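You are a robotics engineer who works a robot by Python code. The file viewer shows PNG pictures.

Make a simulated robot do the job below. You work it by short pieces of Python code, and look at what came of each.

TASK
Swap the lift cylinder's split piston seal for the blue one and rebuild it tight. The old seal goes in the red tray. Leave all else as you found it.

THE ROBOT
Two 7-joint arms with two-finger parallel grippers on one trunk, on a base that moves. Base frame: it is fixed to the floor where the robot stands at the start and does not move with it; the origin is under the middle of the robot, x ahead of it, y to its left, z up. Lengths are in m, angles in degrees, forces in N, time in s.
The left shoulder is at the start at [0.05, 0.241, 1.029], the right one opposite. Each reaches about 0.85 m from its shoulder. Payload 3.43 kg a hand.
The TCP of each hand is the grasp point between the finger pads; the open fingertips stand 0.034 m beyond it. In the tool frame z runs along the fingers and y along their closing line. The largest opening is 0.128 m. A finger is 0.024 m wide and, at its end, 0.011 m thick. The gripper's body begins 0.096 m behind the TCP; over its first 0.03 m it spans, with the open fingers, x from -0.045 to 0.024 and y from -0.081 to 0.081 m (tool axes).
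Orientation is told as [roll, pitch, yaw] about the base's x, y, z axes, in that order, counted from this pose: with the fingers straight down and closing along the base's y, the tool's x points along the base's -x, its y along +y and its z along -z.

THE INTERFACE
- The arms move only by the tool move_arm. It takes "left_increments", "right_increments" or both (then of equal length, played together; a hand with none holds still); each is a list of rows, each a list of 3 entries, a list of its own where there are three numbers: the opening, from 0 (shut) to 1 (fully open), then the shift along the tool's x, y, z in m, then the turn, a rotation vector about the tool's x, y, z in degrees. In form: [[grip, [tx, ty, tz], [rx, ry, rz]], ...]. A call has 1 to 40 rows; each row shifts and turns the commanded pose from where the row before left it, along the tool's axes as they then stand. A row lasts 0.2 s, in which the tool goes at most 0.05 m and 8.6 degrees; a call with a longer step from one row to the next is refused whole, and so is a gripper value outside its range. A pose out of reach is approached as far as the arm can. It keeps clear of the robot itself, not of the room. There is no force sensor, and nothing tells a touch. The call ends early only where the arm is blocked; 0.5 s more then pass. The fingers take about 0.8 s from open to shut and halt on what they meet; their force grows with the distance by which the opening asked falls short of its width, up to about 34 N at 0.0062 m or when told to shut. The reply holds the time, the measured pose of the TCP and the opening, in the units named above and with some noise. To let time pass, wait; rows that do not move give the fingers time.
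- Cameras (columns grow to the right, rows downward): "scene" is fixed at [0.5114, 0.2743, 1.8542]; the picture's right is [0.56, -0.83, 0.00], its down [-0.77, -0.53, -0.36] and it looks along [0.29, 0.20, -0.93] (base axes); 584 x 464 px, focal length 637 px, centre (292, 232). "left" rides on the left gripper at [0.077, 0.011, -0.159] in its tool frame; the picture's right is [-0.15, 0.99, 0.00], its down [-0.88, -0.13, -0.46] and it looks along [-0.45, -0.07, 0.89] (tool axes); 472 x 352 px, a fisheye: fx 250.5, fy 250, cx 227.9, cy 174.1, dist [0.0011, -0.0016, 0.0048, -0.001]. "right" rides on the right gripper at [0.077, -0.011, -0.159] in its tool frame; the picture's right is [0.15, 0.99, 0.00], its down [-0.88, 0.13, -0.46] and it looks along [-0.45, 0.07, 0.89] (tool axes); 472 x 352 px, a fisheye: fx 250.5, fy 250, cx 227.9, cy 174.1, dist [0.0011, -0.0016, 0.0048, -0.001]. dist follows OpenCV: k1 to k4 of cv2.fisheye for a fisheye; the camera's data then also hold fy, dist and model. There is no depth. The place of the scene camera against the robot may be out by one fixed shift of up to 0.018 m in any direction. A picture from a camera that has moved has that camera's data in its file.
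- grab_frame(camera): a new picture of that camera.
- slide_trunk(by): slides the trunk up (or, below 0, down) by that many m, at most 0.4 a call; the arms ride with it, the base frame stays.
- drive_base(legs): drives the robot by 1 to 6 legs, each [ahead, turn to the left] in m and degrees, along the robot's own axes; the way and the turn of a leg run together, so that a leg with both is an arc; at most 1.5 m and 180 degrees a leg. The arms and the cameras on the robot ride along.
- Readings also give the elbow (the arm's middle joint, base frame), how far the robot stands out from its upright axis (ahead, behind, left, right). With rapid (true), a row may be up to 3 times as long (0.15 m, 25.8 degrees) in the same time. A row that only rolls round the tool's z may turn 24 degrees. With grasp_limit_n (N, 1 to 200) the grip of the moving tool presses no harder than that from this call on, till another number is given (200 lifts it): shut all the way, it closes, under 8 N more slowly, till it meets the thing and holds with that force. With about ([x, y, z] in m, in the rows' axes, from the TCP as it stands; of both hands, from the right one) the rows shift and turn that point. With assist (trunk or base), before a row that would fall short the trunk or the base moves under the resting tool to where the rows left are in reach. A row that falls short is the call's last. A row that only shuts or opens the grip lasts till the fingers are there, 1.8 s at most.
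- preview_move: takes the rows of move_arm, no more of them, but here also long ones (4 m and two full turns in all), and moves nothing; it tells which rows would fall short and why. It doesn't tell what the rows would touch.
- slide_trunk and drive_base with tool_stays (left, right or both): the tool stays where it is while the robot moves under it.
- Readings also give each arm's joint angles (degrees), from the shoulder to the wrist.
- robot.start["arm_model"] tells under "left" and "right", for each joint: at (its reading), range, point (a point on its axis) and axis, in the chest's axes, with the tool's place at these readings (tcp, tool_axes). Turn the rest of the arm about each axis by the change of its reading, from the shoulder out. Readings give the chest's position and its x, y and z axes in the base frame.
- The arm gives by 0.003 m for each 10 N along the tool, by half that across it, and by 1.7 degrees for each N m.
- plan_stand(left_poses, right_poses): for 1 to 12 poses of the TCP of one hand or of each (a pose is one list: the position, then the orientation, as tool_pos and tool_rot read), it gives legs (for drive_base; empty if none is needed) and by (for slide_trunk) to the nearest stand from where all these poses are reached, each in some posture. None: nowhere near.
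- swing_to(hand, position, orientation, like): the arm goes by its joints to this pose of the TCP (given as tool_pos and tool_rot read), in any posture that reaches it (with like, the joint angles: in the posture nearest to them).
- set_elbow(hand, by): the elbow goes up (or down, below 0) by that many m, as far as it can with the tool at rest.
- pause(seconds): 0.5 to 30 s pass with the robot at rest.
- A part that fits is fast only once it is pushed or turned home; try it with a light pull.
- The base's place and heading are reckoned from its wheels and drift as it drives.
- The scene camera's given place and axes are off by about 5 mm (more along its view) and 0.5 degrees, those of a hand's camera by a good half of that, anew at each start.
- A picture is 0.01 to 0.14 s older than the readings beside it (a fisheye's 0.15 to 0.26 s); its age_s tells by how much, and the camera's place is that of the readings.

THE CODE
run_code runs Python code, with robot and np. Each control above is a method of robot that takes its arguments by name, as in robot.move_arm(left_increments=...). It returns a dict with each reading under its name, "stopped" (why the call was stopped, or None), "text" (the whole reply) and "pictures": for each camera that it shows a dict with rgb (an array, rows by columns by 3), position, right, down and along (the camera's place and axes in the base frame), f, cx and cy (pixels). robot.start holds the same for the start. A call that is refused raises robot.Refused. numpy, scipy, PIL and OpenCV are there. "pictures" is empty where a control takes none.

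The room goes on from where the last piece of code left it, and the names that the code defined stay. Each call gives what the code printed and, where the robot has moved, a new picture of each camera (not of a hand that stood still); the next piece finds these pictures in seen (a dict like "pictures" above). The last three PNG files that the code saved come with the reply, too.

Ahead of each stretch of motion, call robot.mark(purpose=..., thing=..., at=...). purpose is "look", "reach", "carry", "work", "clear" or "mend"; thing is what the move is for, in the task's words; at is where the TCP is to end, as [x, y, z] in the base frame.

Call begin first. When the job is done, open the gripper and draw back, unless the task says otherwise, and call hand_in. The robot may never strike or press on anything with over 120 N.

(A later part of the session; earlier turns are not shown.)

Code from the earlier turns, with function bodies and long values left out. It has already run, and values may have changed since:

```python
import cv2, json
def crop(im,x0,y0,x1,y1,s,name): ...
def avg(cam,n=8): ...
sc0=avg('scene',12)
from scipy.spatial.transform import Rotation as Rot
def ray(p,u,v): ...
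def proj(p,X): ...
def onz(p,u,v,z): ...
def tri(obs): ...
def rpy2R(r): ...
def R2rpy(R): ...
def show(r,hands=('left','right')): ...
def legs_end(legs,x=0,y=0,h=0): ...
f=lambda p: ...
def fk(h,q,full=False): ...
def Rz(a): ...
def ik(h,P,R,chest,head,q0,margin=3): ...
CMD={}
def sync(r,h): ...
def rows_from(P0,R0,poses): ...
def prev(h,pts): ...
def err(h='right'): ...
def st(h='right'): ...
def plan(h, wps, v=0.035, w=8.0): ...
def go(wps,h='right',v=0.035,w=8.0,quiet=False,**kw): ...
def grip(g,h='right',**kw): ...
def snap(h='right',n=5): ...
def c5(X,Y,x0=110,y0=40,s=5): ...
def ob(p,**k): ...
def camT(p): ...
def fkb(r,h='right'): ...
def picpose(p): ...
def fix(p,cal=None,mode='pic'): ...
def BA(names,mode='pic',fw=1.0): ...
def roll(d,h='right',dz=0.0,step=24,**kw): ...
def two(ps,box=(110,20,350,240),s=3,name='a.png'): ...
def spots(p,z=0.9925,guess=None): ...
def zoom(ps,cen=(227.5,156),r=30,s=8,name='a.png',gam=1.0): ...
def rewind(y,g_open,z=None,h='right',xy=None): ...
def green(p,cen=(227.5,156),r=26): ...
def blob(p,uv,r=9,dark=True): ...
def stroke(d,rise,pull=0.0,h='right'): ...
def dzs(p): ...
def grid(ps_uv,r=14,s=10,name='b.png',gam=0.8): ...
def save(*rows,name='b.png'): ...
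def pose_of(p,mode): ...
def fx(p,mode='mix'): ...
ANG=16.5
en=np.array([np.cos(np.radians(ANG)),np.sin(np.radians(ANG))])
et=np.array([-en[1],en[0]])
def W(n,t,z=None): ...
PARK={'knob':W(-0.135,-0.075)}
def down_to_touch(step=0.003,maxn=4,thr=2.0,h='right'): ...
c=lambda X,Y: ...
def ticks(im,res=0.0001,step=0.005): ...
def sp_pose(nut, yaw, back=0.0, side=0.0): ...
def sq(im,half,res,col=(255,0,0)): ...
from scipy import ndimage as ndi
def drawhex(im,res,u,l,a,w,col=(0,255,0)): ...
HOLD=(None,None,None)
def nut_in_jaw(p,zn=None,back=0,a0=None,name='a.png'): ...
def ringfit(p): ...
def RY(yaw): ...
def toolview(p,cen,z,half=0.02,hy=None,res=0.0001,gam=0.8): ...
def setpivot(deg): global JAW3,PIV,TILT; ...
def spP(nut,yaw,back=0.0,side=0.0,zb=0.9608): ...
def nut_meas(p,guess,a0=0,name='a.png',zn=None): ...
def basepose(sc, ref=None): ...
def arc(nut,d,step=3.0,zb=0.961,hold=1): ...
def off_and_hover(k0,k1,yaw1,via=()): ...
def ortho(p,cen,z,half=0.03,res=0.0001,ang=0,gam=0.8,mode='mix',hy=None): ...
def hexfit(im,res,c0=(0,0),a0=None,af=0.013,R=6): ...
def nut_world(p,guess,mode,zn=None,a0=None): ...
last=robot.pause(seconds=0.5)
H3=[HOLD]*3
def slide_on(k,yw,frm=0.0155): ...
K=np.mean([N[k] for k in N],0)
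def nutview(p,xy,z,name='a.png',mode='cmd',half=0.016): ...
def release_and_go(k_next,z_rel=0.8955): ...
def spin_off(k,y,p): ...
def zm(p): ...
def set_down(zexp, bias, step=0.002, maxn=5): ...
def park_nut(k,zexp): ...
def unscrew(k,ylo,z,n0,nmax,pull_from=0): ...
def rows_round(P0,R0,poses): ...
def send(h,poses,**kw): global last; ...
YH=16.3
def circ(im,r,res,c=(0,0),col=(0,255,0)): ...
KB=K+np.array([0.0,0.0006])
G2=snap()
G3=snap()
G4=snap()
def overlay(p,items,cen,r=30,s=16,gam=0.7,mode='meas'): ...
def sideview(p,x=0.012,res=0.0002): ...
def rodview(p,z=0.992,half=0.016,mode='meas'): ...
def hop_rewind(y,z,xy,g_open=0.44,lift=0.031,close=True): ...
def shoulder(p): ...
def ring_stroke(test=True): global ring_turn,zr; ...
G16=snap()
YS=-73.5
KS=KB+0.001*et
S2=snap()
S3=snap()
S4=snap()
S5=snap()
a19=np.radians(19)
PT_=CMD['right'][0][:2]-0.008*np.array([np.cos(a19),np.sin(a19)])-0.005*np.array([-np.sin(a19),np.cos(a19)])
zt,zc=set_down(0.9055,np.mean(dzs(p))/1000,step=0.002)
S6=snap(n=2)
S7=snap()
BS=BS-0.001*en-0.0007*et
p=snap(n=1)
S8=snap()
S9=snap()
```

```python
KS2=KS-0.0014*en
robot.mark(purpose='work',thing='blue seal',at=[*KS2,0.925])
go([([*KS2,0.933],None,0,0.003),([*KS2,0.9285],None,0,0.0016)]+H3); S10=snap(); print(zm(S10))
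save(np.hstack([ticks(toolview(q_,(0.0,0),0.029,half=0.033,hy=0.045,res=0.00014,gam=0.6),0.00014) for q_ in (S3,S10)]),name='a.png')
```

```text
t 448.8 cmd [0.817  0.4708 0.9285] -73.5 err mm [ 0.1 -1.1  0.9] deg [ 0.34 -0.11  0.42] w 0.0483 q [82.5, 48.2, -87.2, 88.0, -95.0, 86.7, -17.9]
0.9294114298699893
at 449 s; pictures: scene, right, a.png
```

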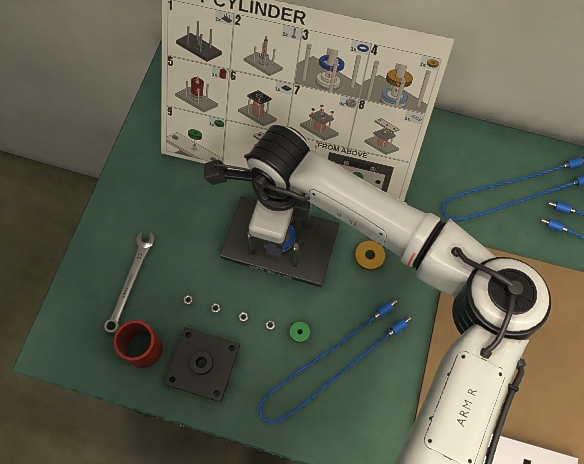

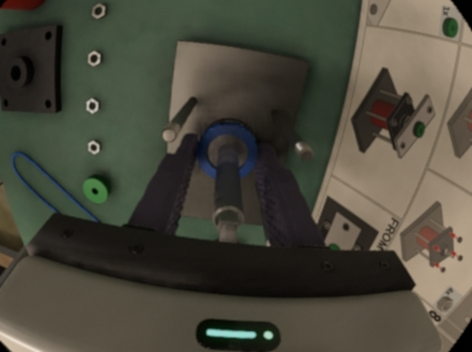

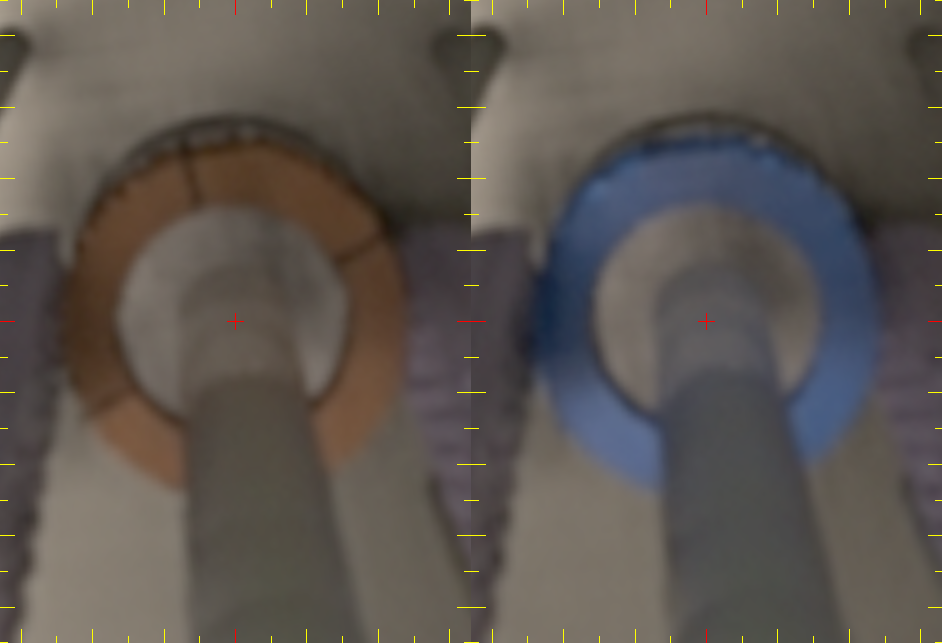

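```python
go([([*KS2,0.9245],None,0,0.002),HOLD]); print(zm(snap(n=1)))
go([([*KS2,0.9205],None,0,0.002)]+H3); S11=snap(); print(zm(S11))
save(np.hstack([ticks(toolview(q_,(0.0,0),0.029,half=0.033,hy=0.045,res=0.00014,gam=0.6),0.00014) for q_ in (S2,S11)]),name='a.png')
```

```text
t 449.7 cmd [0.817  0.4708 0.9245] -73.5 err mm [-0.3  1.6  2.8] deg [ 0.24 -0.45  0.52] w 0.0483 q [82.3, 48.0, -87.4, 88.0, -95.4, 86.4, -17.6]
0.9272500525339136
t 451.0 cmd [0.817  0.4708 0.9205] -73.5 err mm [0.3 0.7 5.4] deg [ 0.06 -0.19  0.42] w 0.0483 q [82.1, 47.8, -87.4, 87.5, -95.4, 86.5, -17.9]
0.9260752743006444
at 451 s; pictures: scene, right, a.png
```

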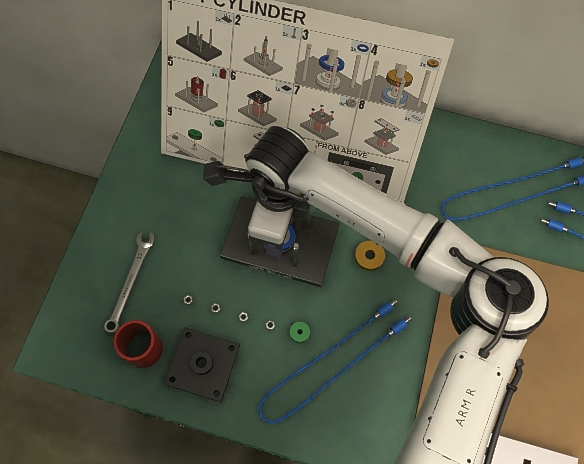

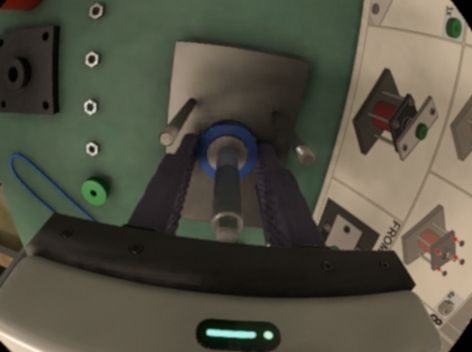

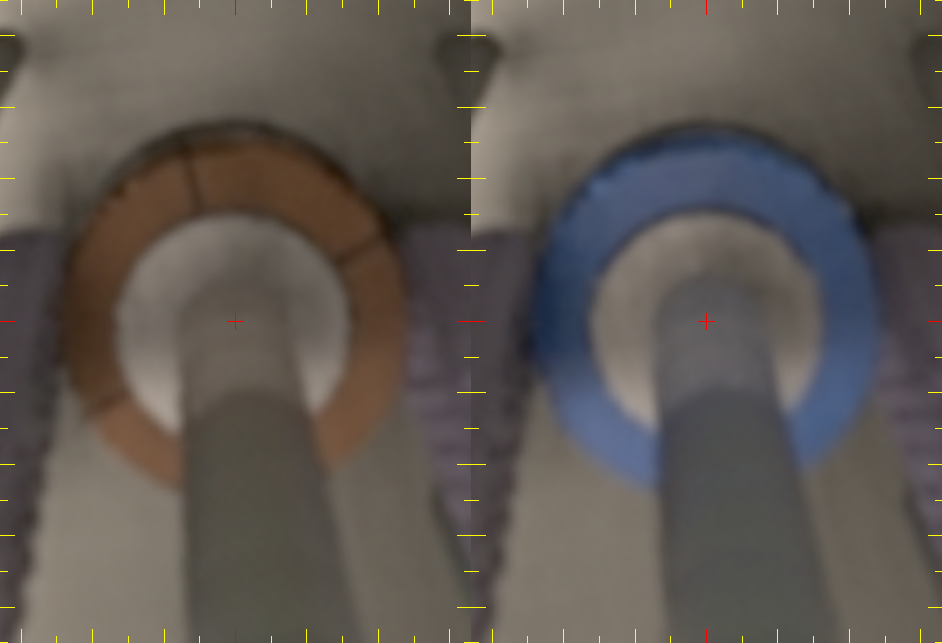

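```python
robot.mark(purpose='clear',thing='blue seal',at=[*KS,1.045])
go([([*KS2,0.9245],None,0)],quiet=True); send('right',[(CMD['right'][0],CMD['right'][1],0.47)])
P=PARK['ring']
go([([*KS2,0.95],None,0.47,0.02),([*KS2,1.045],None,0.47,0.035)],quiet=True)
robot.mark(purpose='reach',thing='brass piston ring',at=[*P,0.896])
go([(W(0.005,-0.06,1.05),-45,0.5),(W(0.015,-0.125,1.0),-5,0.5),([*P,0.94],24,0.5),([*P,0.912],24,0.5,0.014)]+H3,w=12)
T1=snap(); print(dzs(T1))
save(ticks(circ(ortho(T1,P,0.8685,half=0.04,res=0.00012,ang=24,gam=0.7,mode='cmd'),0.0243,0.00012),0.00012),overlay(T1,[(K,0.8965,0.0247,(0,255,0))],[*K,0.893],r=36,s=9),name='a.png')
```

```text
t 456.8 cmd [0.8789 0.3363 0.912 ] 24 err mm [-0.4 -1.1  1.4] deg [ 0.31 -0.19  0.32] w 0.0641 q [79.5, 70.1, -88.0, 95.1, -94.4, 82.1, -129.8]
(np.float64(1.3999999999988466), np.float64(1.881177705020609))
at 457 s; pictures: scene, right, a.png
```

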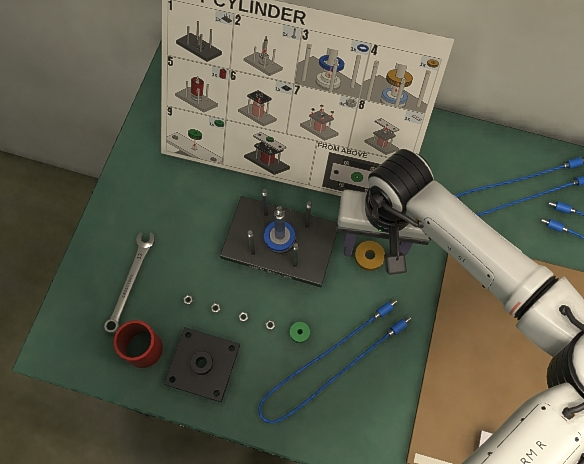

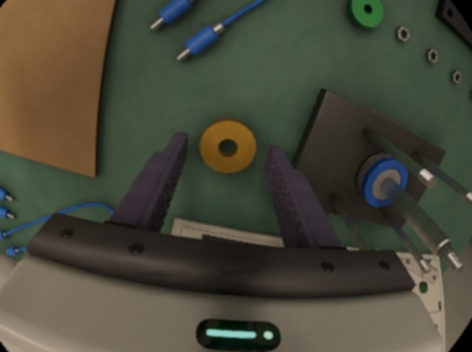

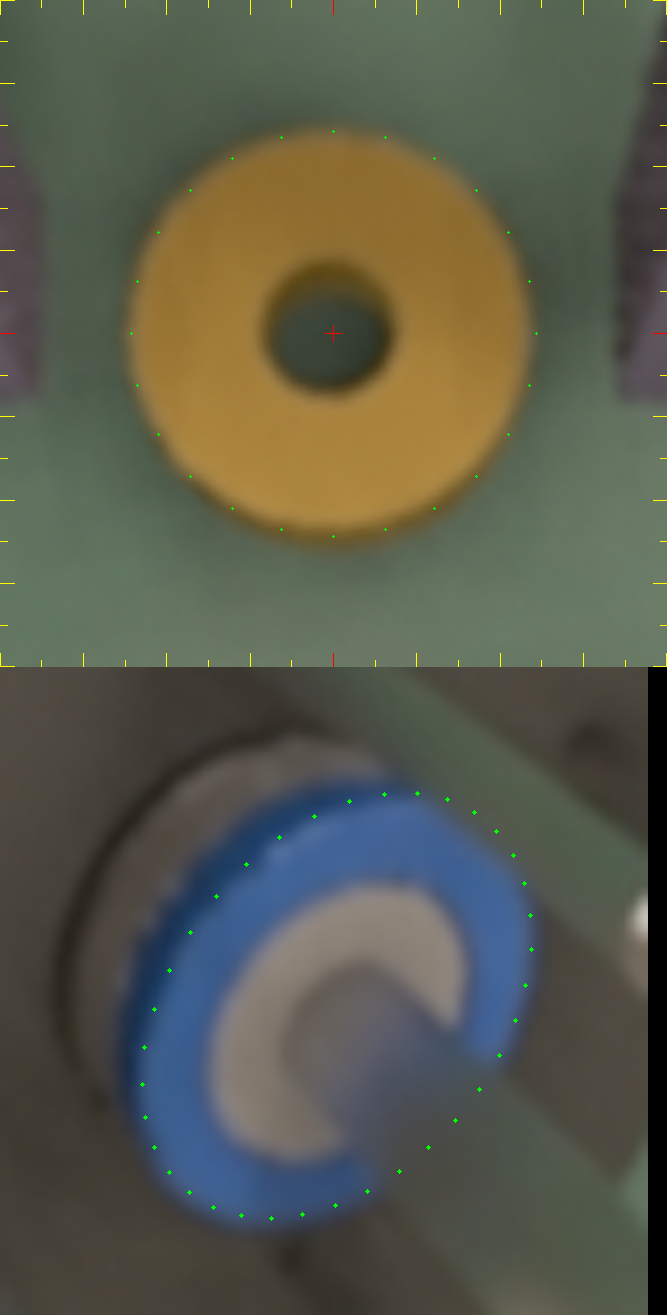

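```python
P=P+0.0004*en+0.0003*et
go([([*P,0.895],24,0.47,0.006),HOLD],quiet=True); grip(0); T2=snap(); print(zm(T2))
robot.mark(purpose='carry',thing='brass piston ring',at=[*K,0.936])
go([([*P,0.91],None,0,0.015),(W(0.018,-0.135,0.99),24,0),(W(0.005,-0.07,1.055),24,0),([*KB,1.058],24,0),([*KB,1.047],24,0,0.006)]+H3)
T3=snap(); print(zm(T3),dzs(T3))
save(np.hstack([ticks(toolview(q_,(0.005,0),0.025,half=0.028,hy=0.04,res=0.00012,gam=0.6),0.00012) for q_ in (G16,T3)]+[ticks(ortho(T3,K,0.8965,half=0.028,hy=0.04,res=0.00012,ang=204,gam=0.6,mode='meas'),0.00012)]),name='a.png')
```

```text
t 458.7 cmd [0.8792 0.3367 0.895 ] 24 err mm [-0.  -0.2  1.4] deg [ 0.17 -0.14  0.32] w 0.0473 q [77.6, 69.3, -88.6, 94.1, -95.2, 79.9, -129.8]
0.8973549204580897
t 462.1 cmd [0.8186 0.4702 1.047 ] 24 err mm [ 0.3 -1.7  3. ] deg [ 0.17 -0.14  0.42] w 0.0473 q [94.1, 47.4, -82.3, 86.6, -88.0, 100.6, -115.5]
1.0505123101497145 (np.float64(2.9999999999998916), np.float64(4.024620299428738))
at 462 s; pictures: scene, right, a.png
```

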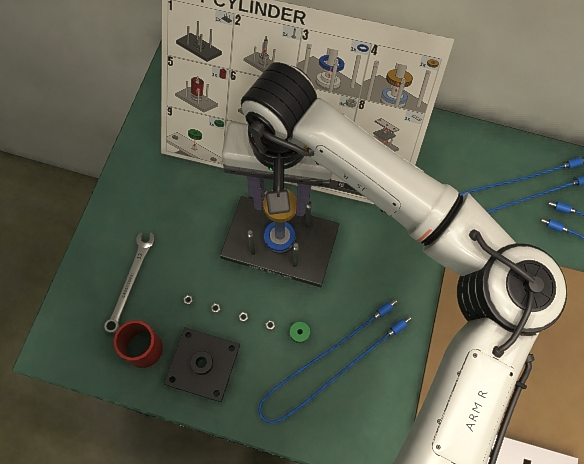

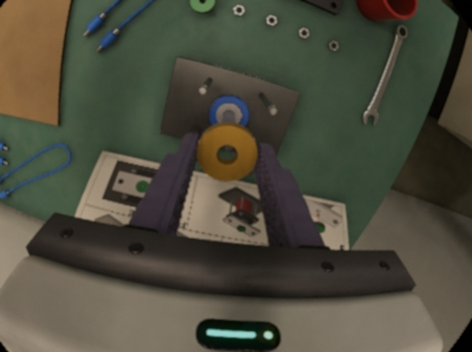

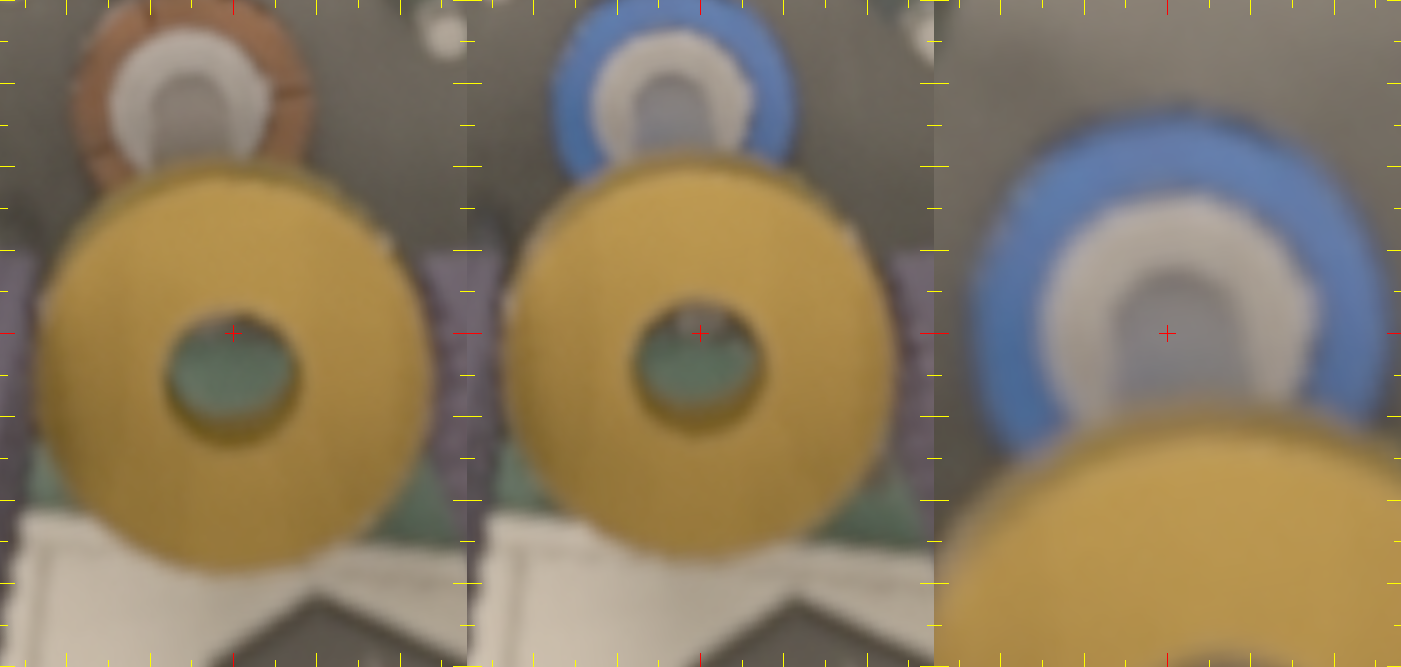

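```python
KR=KB+0.0012*et
go([([*KR,1.0275],24,0,0.005)]+H3)
T4=snap(); print(zm(T4),dzs(T4))
def circfit(im,res,r,c0=(0,0),R=3,sign=1,arc=(0,360),chan=None):
    g=im.astype(np.float32); g=g.mean(2) if chan is None else chan(g); g=ndi.gaussian_filter(g,0.0002/res); m,n=g.shape; gy,gx=np.gradient(g)
    th=np.radians(np.arange(arc[0],arc[1],6)); best=(-1e9,)
    U,Lf=np.meshgrid(np.arange(-R,R+.01,0.1),np.arange(-R,R+.01,0.1)); U=U.ravel()[:,None]/1000+c0[0]; Lf=Lf.ravel()[:,None]/1000+c0[1]
    for rr in r+np.arange(-0.0006,0.00061,0.0002):
        I=m/2-.5-(U+rr*np.cos(th))/res; J=n/2-.5-(Lf+rr*np.sin(th))/res
        d=-(ndi.map_coordinates(gy,[I,J],order=1)*np.cos(th)+ndi.map_coordinates(gx,[I,J],order=1)*np.sin(th))*sign
        sc=(np.sign(d)*np.sqrt(abs(d))).sum(1); i=np.argmax(sc)
        if sc[i]>best[0]: best=(sc[i],U[i,0],Lf[i,0],rr)
    return np.array(best[1:])
zt_ring=0.0368-0.008; zt_tip=zm(T4)-1.0045
im1=toolview(T4,(0,0),zt_ring,half=0.026,res=0.00008,gam=0.7); c1=circfit(im1,0.00008,0.0082); c1o=circfit(im1,0.00008,0.024,sign=-1,arc=(120,240)); print('hole',c1*1000,c1o*1000)
im2=toolview(T4,(0,0),zt_tip,half=0.026,res=0.00008,gam=0.7)
save(np.hstack([ticks(circ(im1,c1[2],0.00008,c1[:2]),0.00008),ticks(circ(im2,0.0033,0.00008,c1[:2]),0.00008)]),name='a.png')
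```

```text
t 463.6 cmd [0.8182 0.4714 1.0275] 24 err mm [-0.2 -1.7  3.1] deg [ 0.17 -0.14  0.42] w 0.0473 q [92.1, 47.7, -82.9, 87.4, -89.1, 98.5, -115.2]
1.0303844143710277 (np.float64(3.0999999999994365), np.float64(2.668828742054874))
hole [-0.8  0.   8.2] [-1.7  0.6 23.4]
at 464 s; pictures: scene, right, a.png
```

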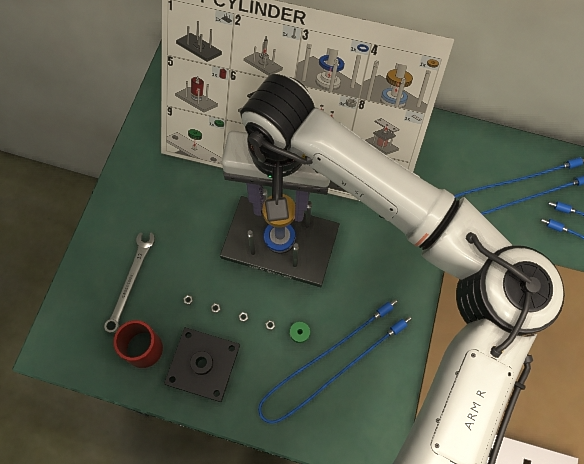

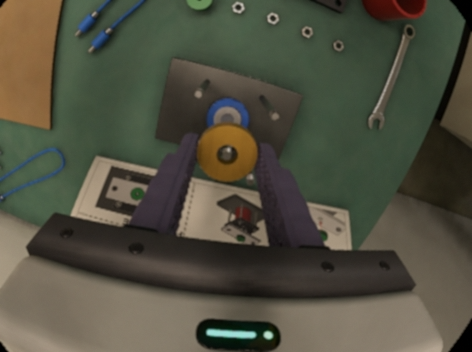

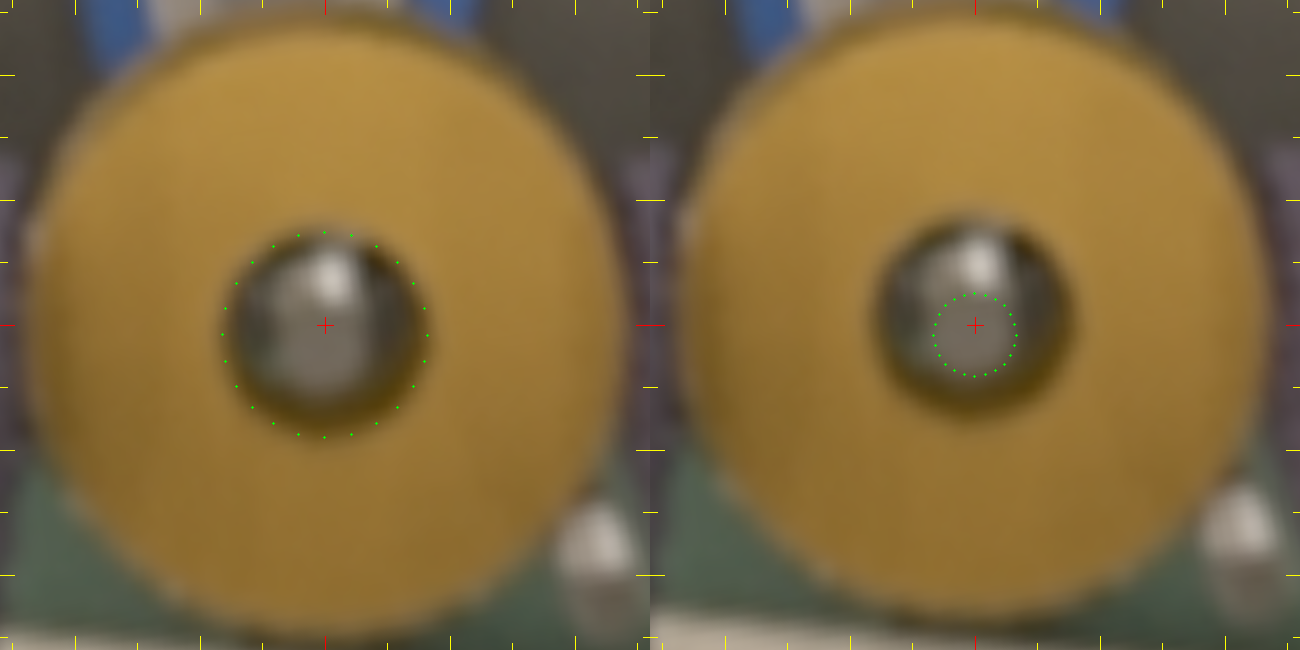

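```python
go([([*KR,1.012],24,0,0.003),HOLD]); p=snap(n=1); print(zm(p))
assert zm(p)<1.0175
go([([*KR,0.95],30,0,0.012),([*KR,0.938],32,0,0.004)]+H3); T5=snap(); print(zm(T5))
go([([*KR,0.9325],32,0,0.002)]+H3); T6=snap(); print(zm(T6),shoulder(T6))
save(np.hstack([ticks(toolview(q_,(-0.01,0),0.025,half=0.035,hy=0.065,res=0.00015,gam=0.6),0.00015) for q_ in (T5,T6)]),name='a.png')
```

```text
t 465.4 cmd [0.8182 0.4714 1.012 ] 24 err mm [-1.5 -0.9  1.5] deg [ 0.17 -0.14  0.42] w 0.0473 q [90.5, 48.0, -83.5, 88.0, -90.1, 96.7, -115.1]
1.0142387129723867
t 467.9 cmd [0.8182 0.4714 0.938 ] 32 err mm [-0.3  0.7  2.6] deg [-0.12 -0.19  0.22] w 0.0473 q [83.2, 47.7, -86.1, 87.7, -94.7, 88.9, -123.1]
0.9407685930490925
t 469.2 cmd [0.8182 0.4714 0.9325] 32 err mm [-0.5 -0.2  5.9] deg [ 0.16 -0.25  0.32] w 0.0473 q [82.9, 48.0, -86.0, 87.8, -94.9, 88.3, -123.2]
0.9386865273210523 199.2
at 469 s; pictures: scene, right, a.png
```

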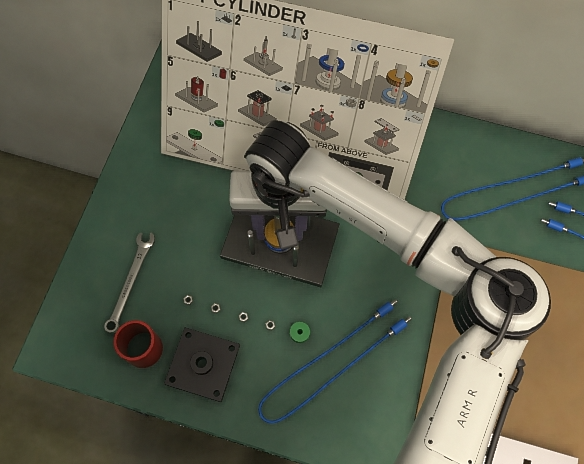

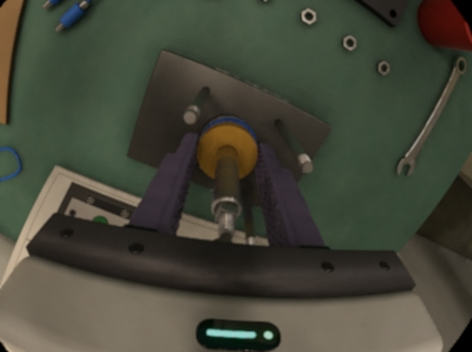

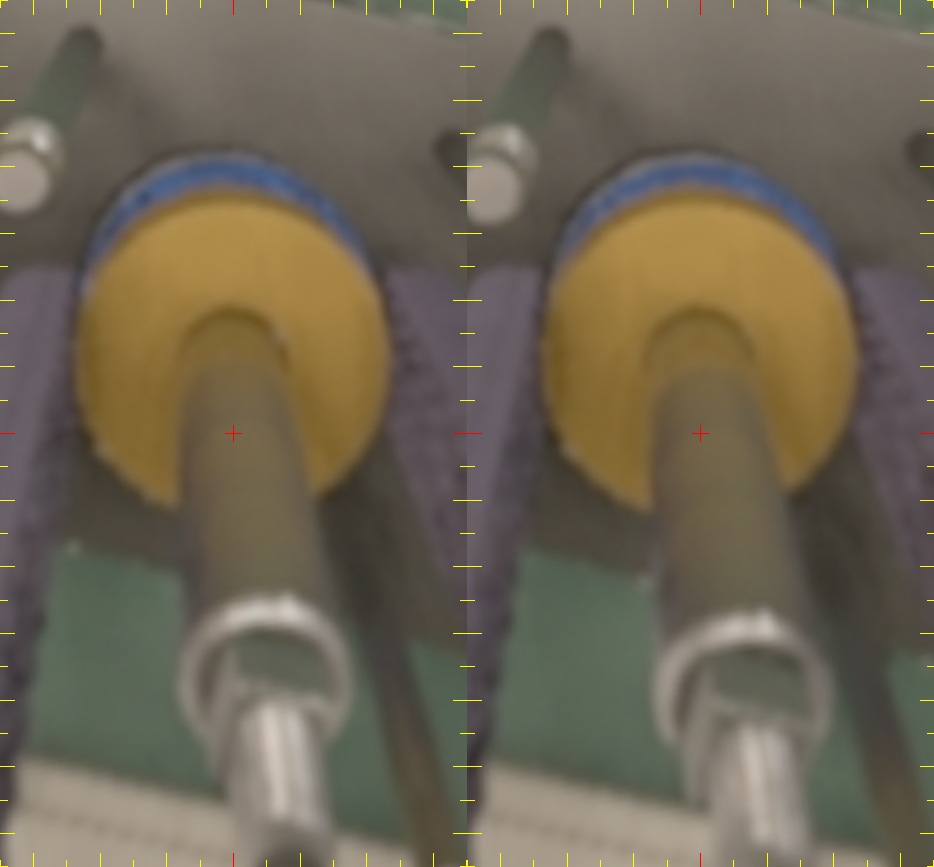

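```python
robot.mark(purpose='work',thing='brass piston ring',at=[*KR,0.933])
go([([*KR,0.9335],32,0)],quiet=True)
roll(-286,step=23,dz=-0.0008); go(H3,quiet=True); T7=snap(); print(zm(T7),shoulder(T7)); ring_in=286
hop_rewind(32,0.9335,KR); T8=snap(); print(zm(T8),shoulder(T8))
roll(-286,step=23,dz=-0.0012); go(H3,quiet=True); T9=snap(); print(zm(T9),shoulder(T9)); ring_in+=286
save(np.hstack([ticks(toolview(q_,(-0.01,0),0.025,half=0.035,hy=0.065,res=0.00015,gam=0.6),0.00015) for q_ in (T7,T8,T9)]),name='a.png')
```

```text
t 472.6 cmd [0.8182 0.4714 0.9327] -254 err mm [ 0.7 -0.9  4.3] deg [0.29 0.08 0.82] w 0.0473 q [77.9, 47.5, -79.3, 87.6, -98.2, 91.2, 161.8]
0.9369582606459748 200.1
t 478.7 cmd [0.8182 0.4714 0.9335] 32 err mm [ 0.8 -0.1  1.6] deg [-0.08 -0.05  0.42] w 0.0475 q [80.9, 47.6, -84.4, 87.1, -96.1, 88.7, -123.8]
0.9355781184960452 201.2
t 481.8 cmd [0.8182 0.4714 0.9323] -254 err mm [ 0.6 -0.6  2. ] deg [0.19 0.06 0.52] w 0.0471 q [75.3, 47.1, -76.0, 87.5, -100.1, 92.5, 161.6]
0.9347009958131004 202.3
at 483 s; pictures: scene, right, a.png
```

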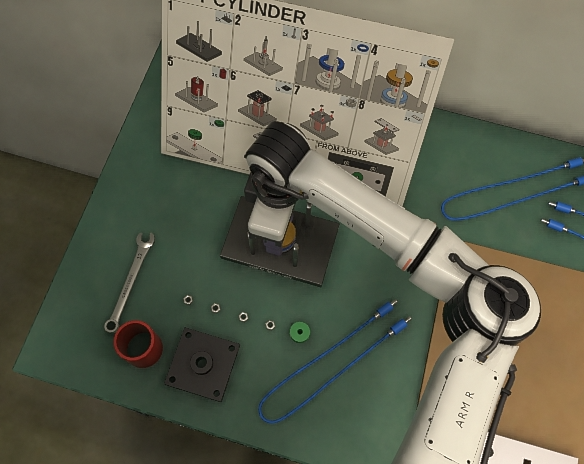

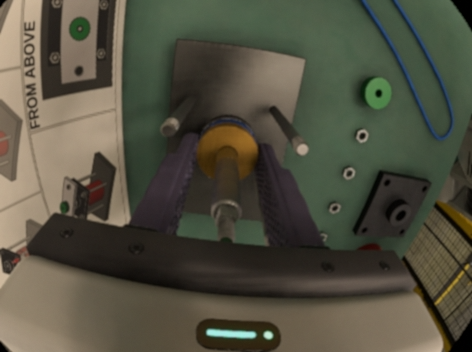

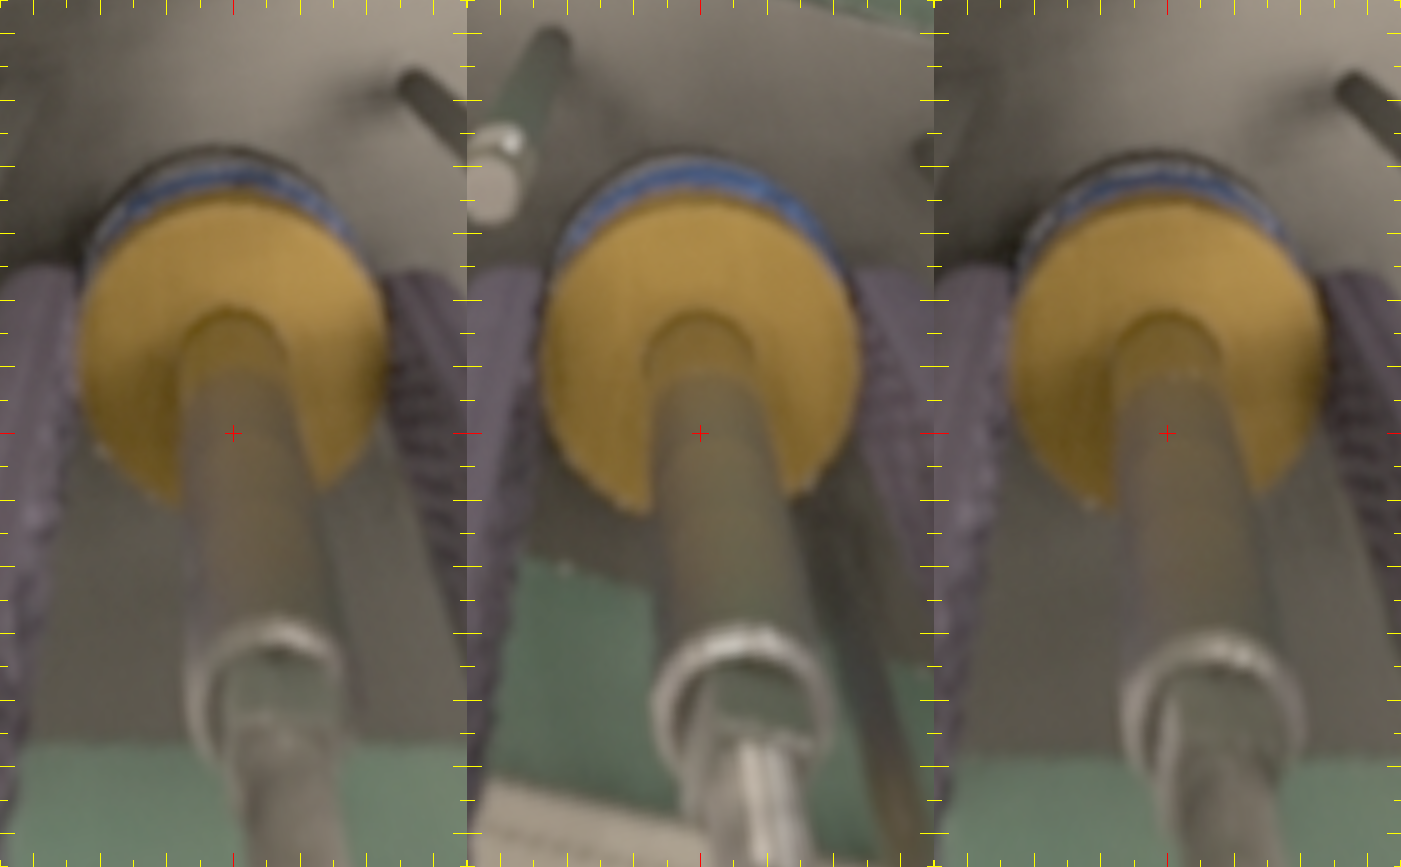

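```python
def yawerr(p): return np.mean([Rot.from_matrix(R@p['cmd'][1].T).as_rotvec(degrees=True)[2] for R in (p['R'],picpose(p)[1])])
hop_rewind(32,0.9325,KR)
roll(-286,step=23,dz=-0.0012); go(H3,quiet=True); p=snap(); print(zm(p),shoulder(p),'yaw err',yawerr(p)); ring_in+=286
print(last['right_elbow'])
hop_rewind(32,0.9315,KR,close=False); go([HOLD],quiet=True); grip(0,grasp_limit_n=16); p0=snap(); print(zm(p0),'yaw err',yawerr(p0))
for d in (-170,-40,-40,-36):
    roll(d,step=17); ring_in-=d; p=snap(n=2); print(ring_in,zm(p),shoulder(p),'yaw err',round(yawerr(p),2),basepose(avg('scene',2)))
    if yawerr(p)>1.0: break
```

```text
t 488.1 cmd [0.8182 0.4714 0.9325] 32 err mm [-1.7 -2.1  1.3] deg [-0.1  -0.41  0.12] w 0.0481 q [80.1, 47.9, -83.5, 88.1, -96.9, 89.1, -123.0]
t 491.1 cmd [0.8182 0.4714 0.9313] -254 err mm [ 1.1 -3.4  2.4] deg [-0.23 -0.28  0.32] w 0.0481 q [73.1, 46.8, -72.8, 87.6, -102.0, 94.4, 161.8]
0.9337395396694369 206.0 yaw err 0.24955213407685503
[0.788, 0.1732, 1.1532]
t 496.3 cmd [0.8182 0.4714 0.9315] 32 err mm [-1.1 -1.5  0.1] deg [ 0.07 -0.31  0.22] w 0.056 q [78.9, 47.7, -81.9, 87.9, -97.7, 89.5, -123.4]
t 498.4 cmd [0.8182 0.4714 0.9315] 32 err mm [-1.2 -2.5  1.2] deg [ 0.33 -0.15  0.12] w 0.0482 q [78.8, 47.9, -81.8, 88.0, -97.7, 89.4, -123.3]
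0.9329916308561683 yaw err 0.14736264847539285
t 500.8 cmd [0.8182 0.4714 0.9315] -138 err mm [ 0.6 -2.1 -0.4] deg [-0.14  0.01  0.32] w 0.0477 q [74.7, 46.9, -75.5, 87.2, -100.6, 92.8, 45.6]
1028 0.9315825242713431 206.6 yaw err 0.24 [(-0.6, 0.0, 0.96), (0.0, 0.0, 0.96), (-2.0, 6.2, 0.82), (-0.8, 0.0, 0.63)]
t 501.7 cmd [0.8182 0.4714 0.9315] -178 err mm [ 0.7 -2.5 -0.5] deg [-0.19 -0.21  0.42] w 0.0477 q [73.1, 46.6, -73.1, 87.3, -102.0, 94.0, 85.5]
1068 0.931784326123934 206.0 yaw err 0.33 [(-0.6, 0.0, 0.96), (0.0, 0.0, 0.97), (-2.0, 6.6, 0.81), (-0.8, 0.0, 0.63)]
t 502.7 cmd [0.8182 0.4714 0.9315] -218 err mm [-1.1 -0.5  1.7] deg [-0.22  0.04  0.92] w 0.0488 q [73.0, 46.4, -72.6, 87.3, -101.8, 94.4, 125.1]
1108 0.9326196060726476 203.2 yaw err 0.86 [(-0.6, 0.0, 0.96), (0.0, 0.0, 0.96), (-2.2, 7.4, 0.78), (-0.4, 0.0, 0.65)]
t 503.6 cmd [0.8182 0.4714 0.9315] -254 err mm [-0.4  1.4  1.3] deg [ 0.06 -0.19  1.12] w 0.0477 q [71.4, 46.2, -70.1, 87.5, -103.3, 95.4, 160.8]
1144 0.9331008096917661 202.3 yaw err 1.0 [(-0.6, 0.0, 0.96), (0.0, 0.0, 0.96), (-0.8, 1.2, 0.77), (-0.6, 0.0, 0.64)]
at 504 s; pictures: scene
```

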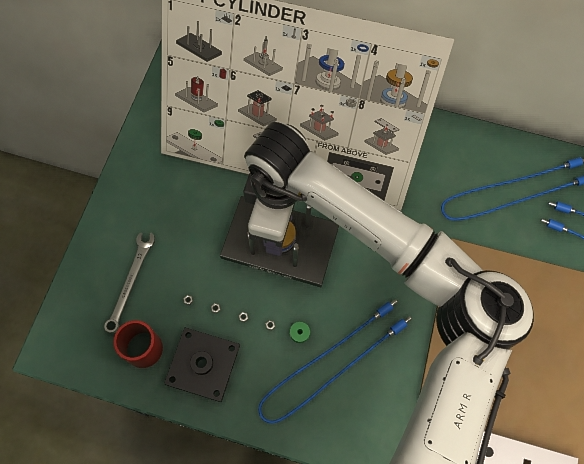

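```python
grip(0,grasp_limit_n=200)
for d in (-4,-4):
    roll(d,step=2); p=snap(n=2); print('yaw err',round(yawerr(p),2),basepose(avg('scene',3)))
sc=avg('scene',10)
def cmp(a,b,box,s=8): return np.hstack([cv2.resize(x['rgb'][box[1]:box[3],box[0]:box[2]],None,fx=s,fy=s,interpolation=cv2.INTER_CUBIC) for x in (a,b)])
save(cmp(sc0,sc,(212,240,292,295)),cmp(sc0,sc,(280,240,360,295)),name='a.png')
```

```text
t 504.1 cmd [0.8182 0.4714 0.9315] -254 err mm [-0.4  1.4  1.3] deg [ 0.06 -0.19  1.02] w 0.0475 q [71.4, 46.2, -70.1, 87.6, -103.3, 95.4, 160.8]
t 504.8 cmd [0.8182 0.4714 0.9315] -258 err mm [-0.4  1.3  1.3] deg [ 0.26 -0.25  1.72] w 0.0477 q [71.2, 46.3, -69.8, 87.9, -103.5, 95.3, 164.0]
yaw err 1.77 [(-0.6, 0.0, 0.96), (0.0, 0.0, 0.96), (-0.8, 1.6, 0.77), (-0.6, 0.0, 0.63)]
t 505.5 cmd [0.8182 0.4714 0.9315] -262 err mm [0.5 0.1 2. ] deg [ 0.13 -0.18  1.32] w 0.0483 q [71.0, 46.3, -69.5, 87.7, -103.5, 95.6, 168.3]
yaw err 1.31 [(-0.6, 0.0, 0.96), (0.0, 0.0, 0.96), (-0.6, 1.2, 0.76), (-0.4, 0.0, 0.64)]
at 505 s; pictures: scene, right, a.png
```

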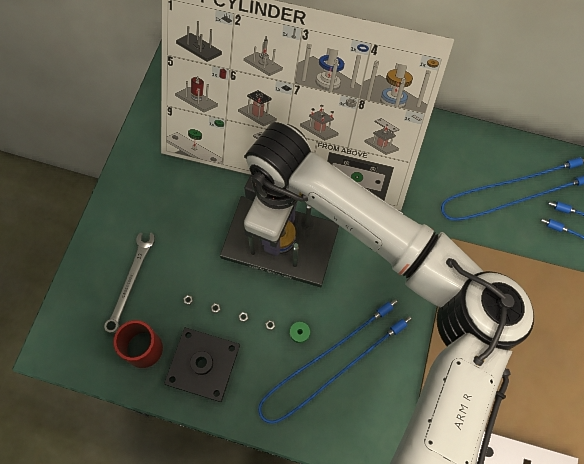

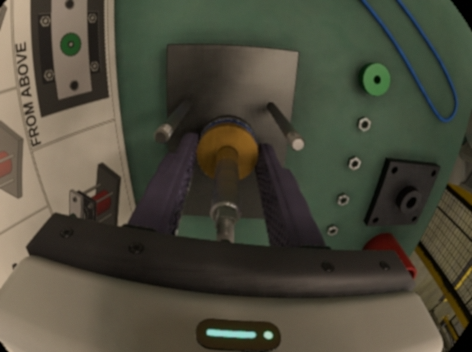

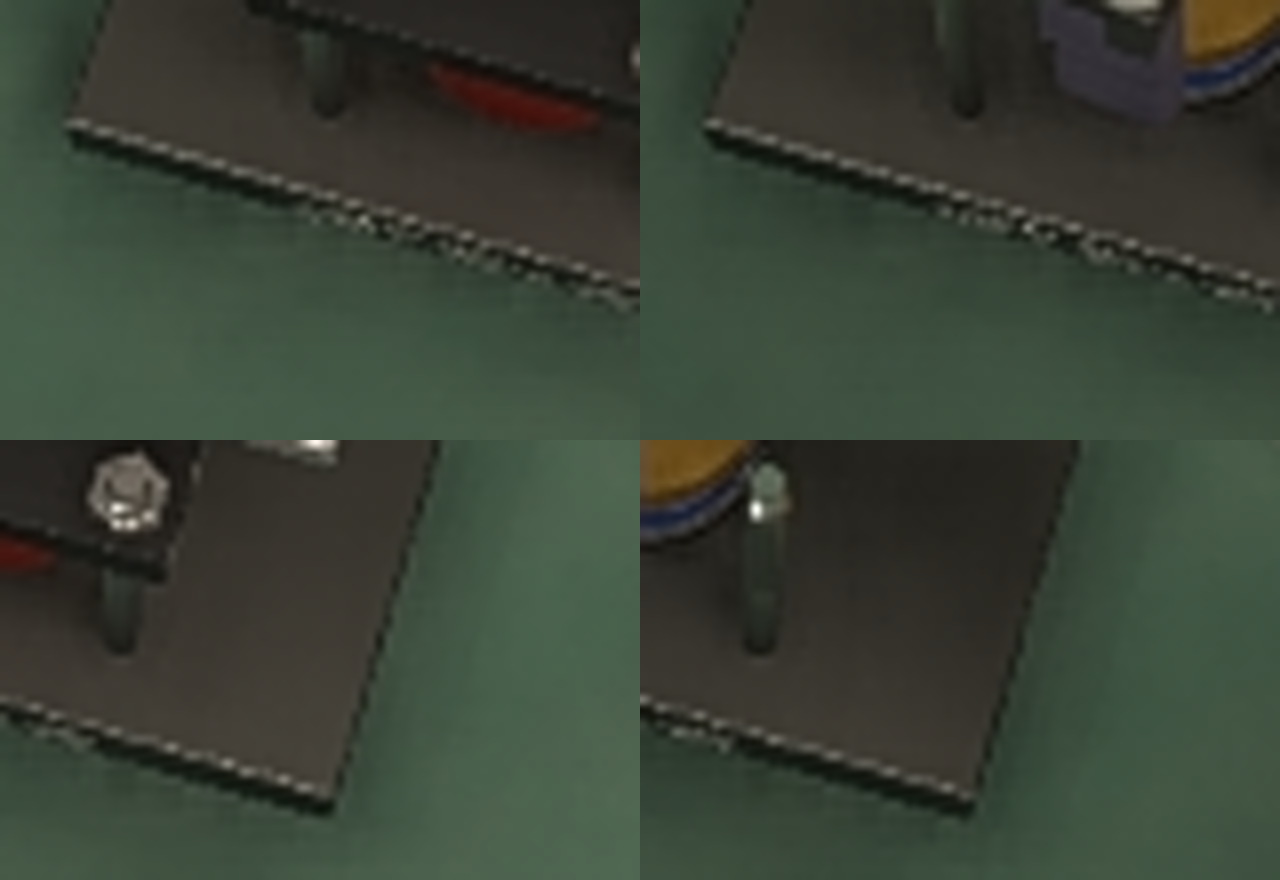

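```python
robot.mark(purpose='clear',thing='brass piston ring',at=[*KR,1.045])
send('right',[(CMD['right'][0],CMD['right'][1],0.45)])
go([([*KB,0.965],-254,0.45,0.018),([*KB,1.045],-225,0.5,0.03)],quiet=True,w=10)
P=PARK['barrel']
robot.mark(purpose='reach',thing='red barrel',at=[*P,0.9335])
go([(W(-0.08,0.04,1.06),-130,0.55),(W(-0.19,0.125,1.03),-30,0.62),([*P,1.0],YH,0.62),([*P,0.975],YH,0.62,0.012)]+H3,w=16)
U1=snap(); print(dzs(U1),last['right_elbow'])
im=ortho(U1,P,0.9305,half=0.045,res=0.00012,ang=YH,gam=0.7,mode='cmd'); cb=circfit(im,0.00012,0.029,sign=-1,arc=(-90,90),R=5,chan=lambda g:g[...,0]-g[...,1]); print(cb*1000)
save(ticks(circ(im,cb[2],0.00012,cb[:2]),0.00012),name='a.png')
```

```text
t 512.1 cmd [0.5596 0.5515 0.975 ] 16.3 err mm [-0.5 -2.1  0.3] deg [ 0.25 -0.14  0.32] w 0.0795 q [83.5, 20.2, -83.3, 103.4, -95.2, 95.5, -64.8]
(np.float64(0.29999999999896776), np.float64(1.464179753134509)) [0.7432, 0.3114, 1.1815]
[-2.3  0.2 28.4]
at 512 s; pictures: scene, right, a.png
```

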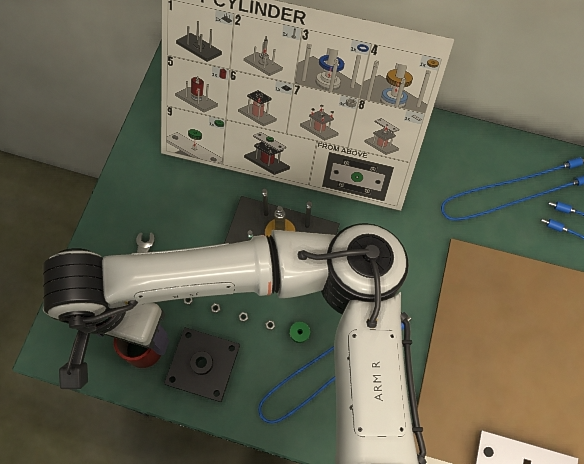

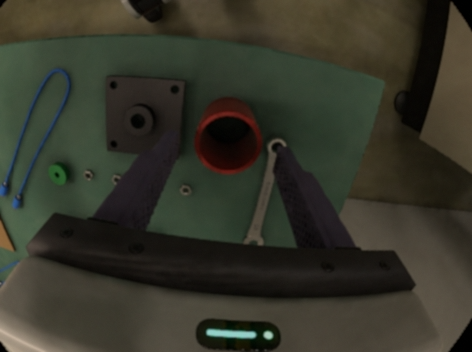

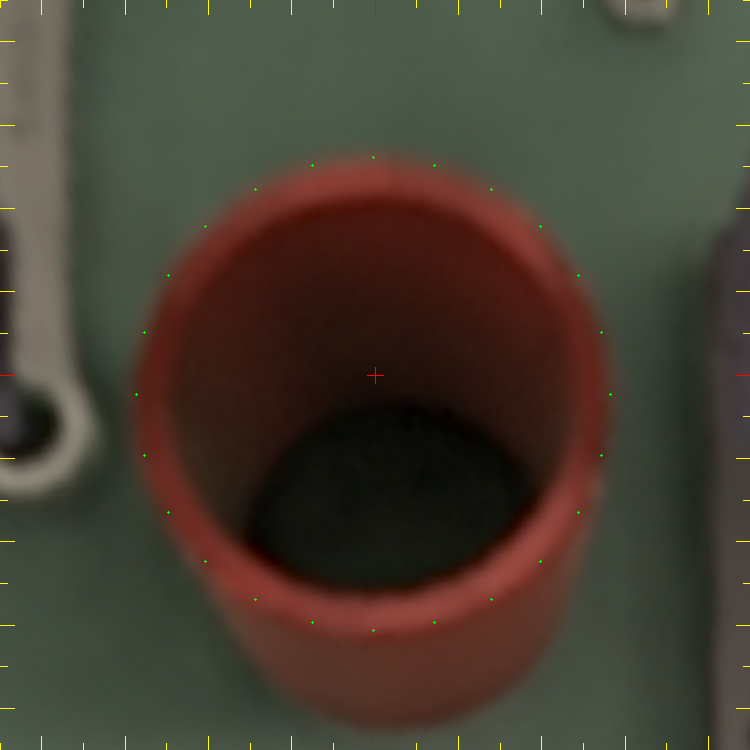

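```python
P=P-0.0021*en
go([([*P,0.9325],YH,0.6,0.015),HOLD],quiet=True); grip(0); U2=snap(); print(zm(U2))
robot.mark(purpose='carry',thing='red barrel',at=[*K,0.952])
wps=[([*P,0.96],YH,0,0.025),(W(-0.19,0.125,1.05),YH,0),(W(-0.10,0.05,1.098),YH,0),([*KB,1.098],YH,0),([*KB,1.07],YH,0,0.015),([*KB,1.01],YH,0,0.02),([*KB,0.989],YH,0,0.007)]
poses,_=plan('right',wps); print(robot.preview_move(right_increments=rows_from(CMD['right'][0],CMD['right'][1],poses))['text'])
go(wps+H3)
U3=snap(); print(zm(U3),dzs(U3))
save(np.hstack([ticks(toolview(q_,(0.012,0),0.003,half=0.042,hy=0.052,res=0.00018,gam=0.6),0.00018) for q_ in (G2,G4,U3)]),name='a.png'); print(zm(G4))
```

```text
t 514.8 cmd [0.5577 0.5508 0.9325] 16.3 err mm [-0.8 -0.8  2.4] deg [0.1  0.03 0.22] w 0.0578 q [80.3, 19.9, -86.0, 102.9, -98.9, 92.6, -64.7]
0.9347880685899121
every row is in reach
t 519.7 cmd [0.8185 0.4702 0.989 ] 16.3 err mm [-1.1 -1.9  3.5] deg [0.1  0.03 0.22] w 0.0578 q [92.2, 48.7, -89.6, 88.7, -88.7, 91.9, -107.2]
0.9924634865617677 (np.float64(3.4999999999986153), np.float64(3.426973123534016))
0.9967504700081682
at 520 s; pictures: scene, right, a.png
```

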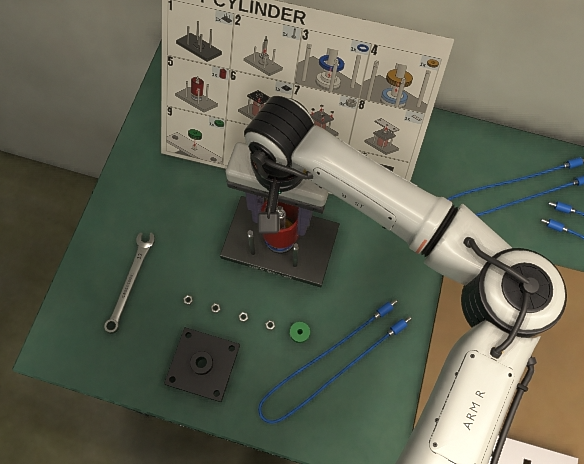

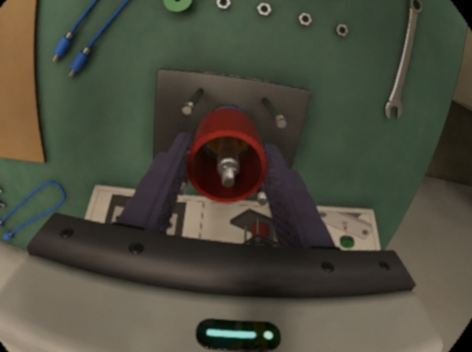

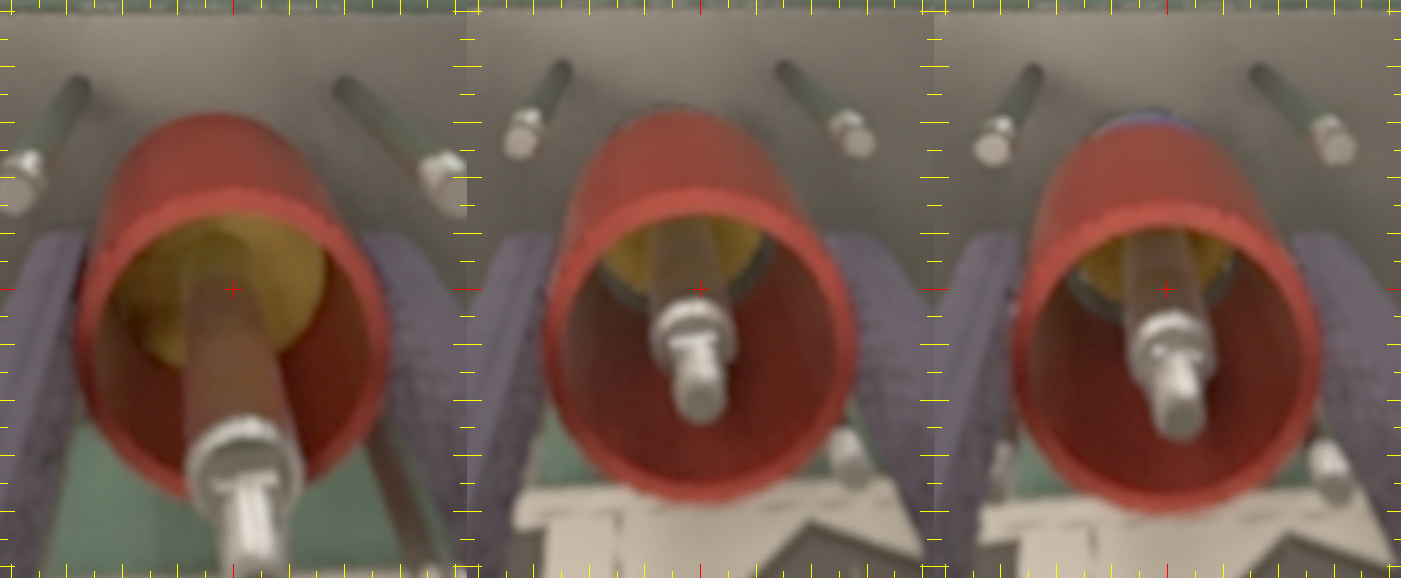

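```python
red=lambda g:g[...,0]-g[...,1]
def barrel_tool(p,ztop):
    im=toolview(p,(0,0),ztop,half=0.04,res=0.00012,gam=0.8); a=circfit(im,0.00012,0.0286,sign=-1,arc=(100,260),R=5,chan=red)
    im=toolview(p,(0,0),ztop+0.070,half=0.04,res=0.00012,gam=0.8); b=circfit(im,0.00012,0.0286,sign=-1,arc=(-50,50),R=5,chan=red)
    return a*1000,b*1000
print('G2',barrel_tool(G2,0.003)); print('G4',barrel_tool(G4,0.003)); print('U3',barrel_tool(U3,0.0043))
ZSTUD=0.9705
def studs_tool(p,names=('FL','FR'),zs=ZSTUD,show=None):
    # centre of each stud's top in the tool frame (x, left)
    P,R=pose_of(p,'meas'); out={}; ims=[]
    for k in names:
        g=R.T@(np.r_[N0[k],zs]-P); im=toolview(p,g[:2],g[2],half=0.009,res=0.00006,gam=0.8)
        c_=circfit(im,0.00006,0.0035,sign=-1,arc=(90,270),R=3); out[k]=np.array([g[0]+c_[0],g[1]-c_[1]]); ims.append(ticks(circ(im,c_[2],0.00006,c_[:2]),0.00006))
    if show is not None: show.append(np.hstack(ims))
    return out
N0={'FR':W(-0.035,-0.035),'FL':W(-0.035,0.035),'BL':W(0.035,0.035),'BR':W(0.035,-0.035)}
sh=[]
for nm,q_ in dict(G2=G2,G3=G3,G4=G4,U3=U3).items():
    s=studs_tool(q_,show=sh); m=(s['FL']+s['FR'])/2; print(nm,'mid',m*1000,'span',np.linalg.norm(s['FL']-s['FR'])*1000,'axis x',(m[0]-0.035)*1000)
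save(np.hstack(sh[:2]),np.hstack(sh[2:]),name='a.png')
```

```text
G2 (array([ 2. ,  0.1, 28.8]), array([ 2.1,  0.8, 28. ]))
G4 (array([ 1.3,  0.1, 28. ]), array([ 2.4,  0.1, 28. ]))
U3 (array([-0.6,  0.1, 28.8]), array([-1.7,  0.2, 29. ]))
G2 mid [35.7968 -1.2492] span 68.59958545375665 axis x 0.7967831087941843
G3 mid [34.5914 -0.1178] span 69.40049001769222 axis x -0.4085885402160608
G4 mid [33.152  -0.6694] span 69.99831739652518 axis x -1.8479910947656193
U3 mid [33.0156  0.7709] span 69.29979540070545 axis x -1.9844418751055748
at 520 s; pictures: a.png
```

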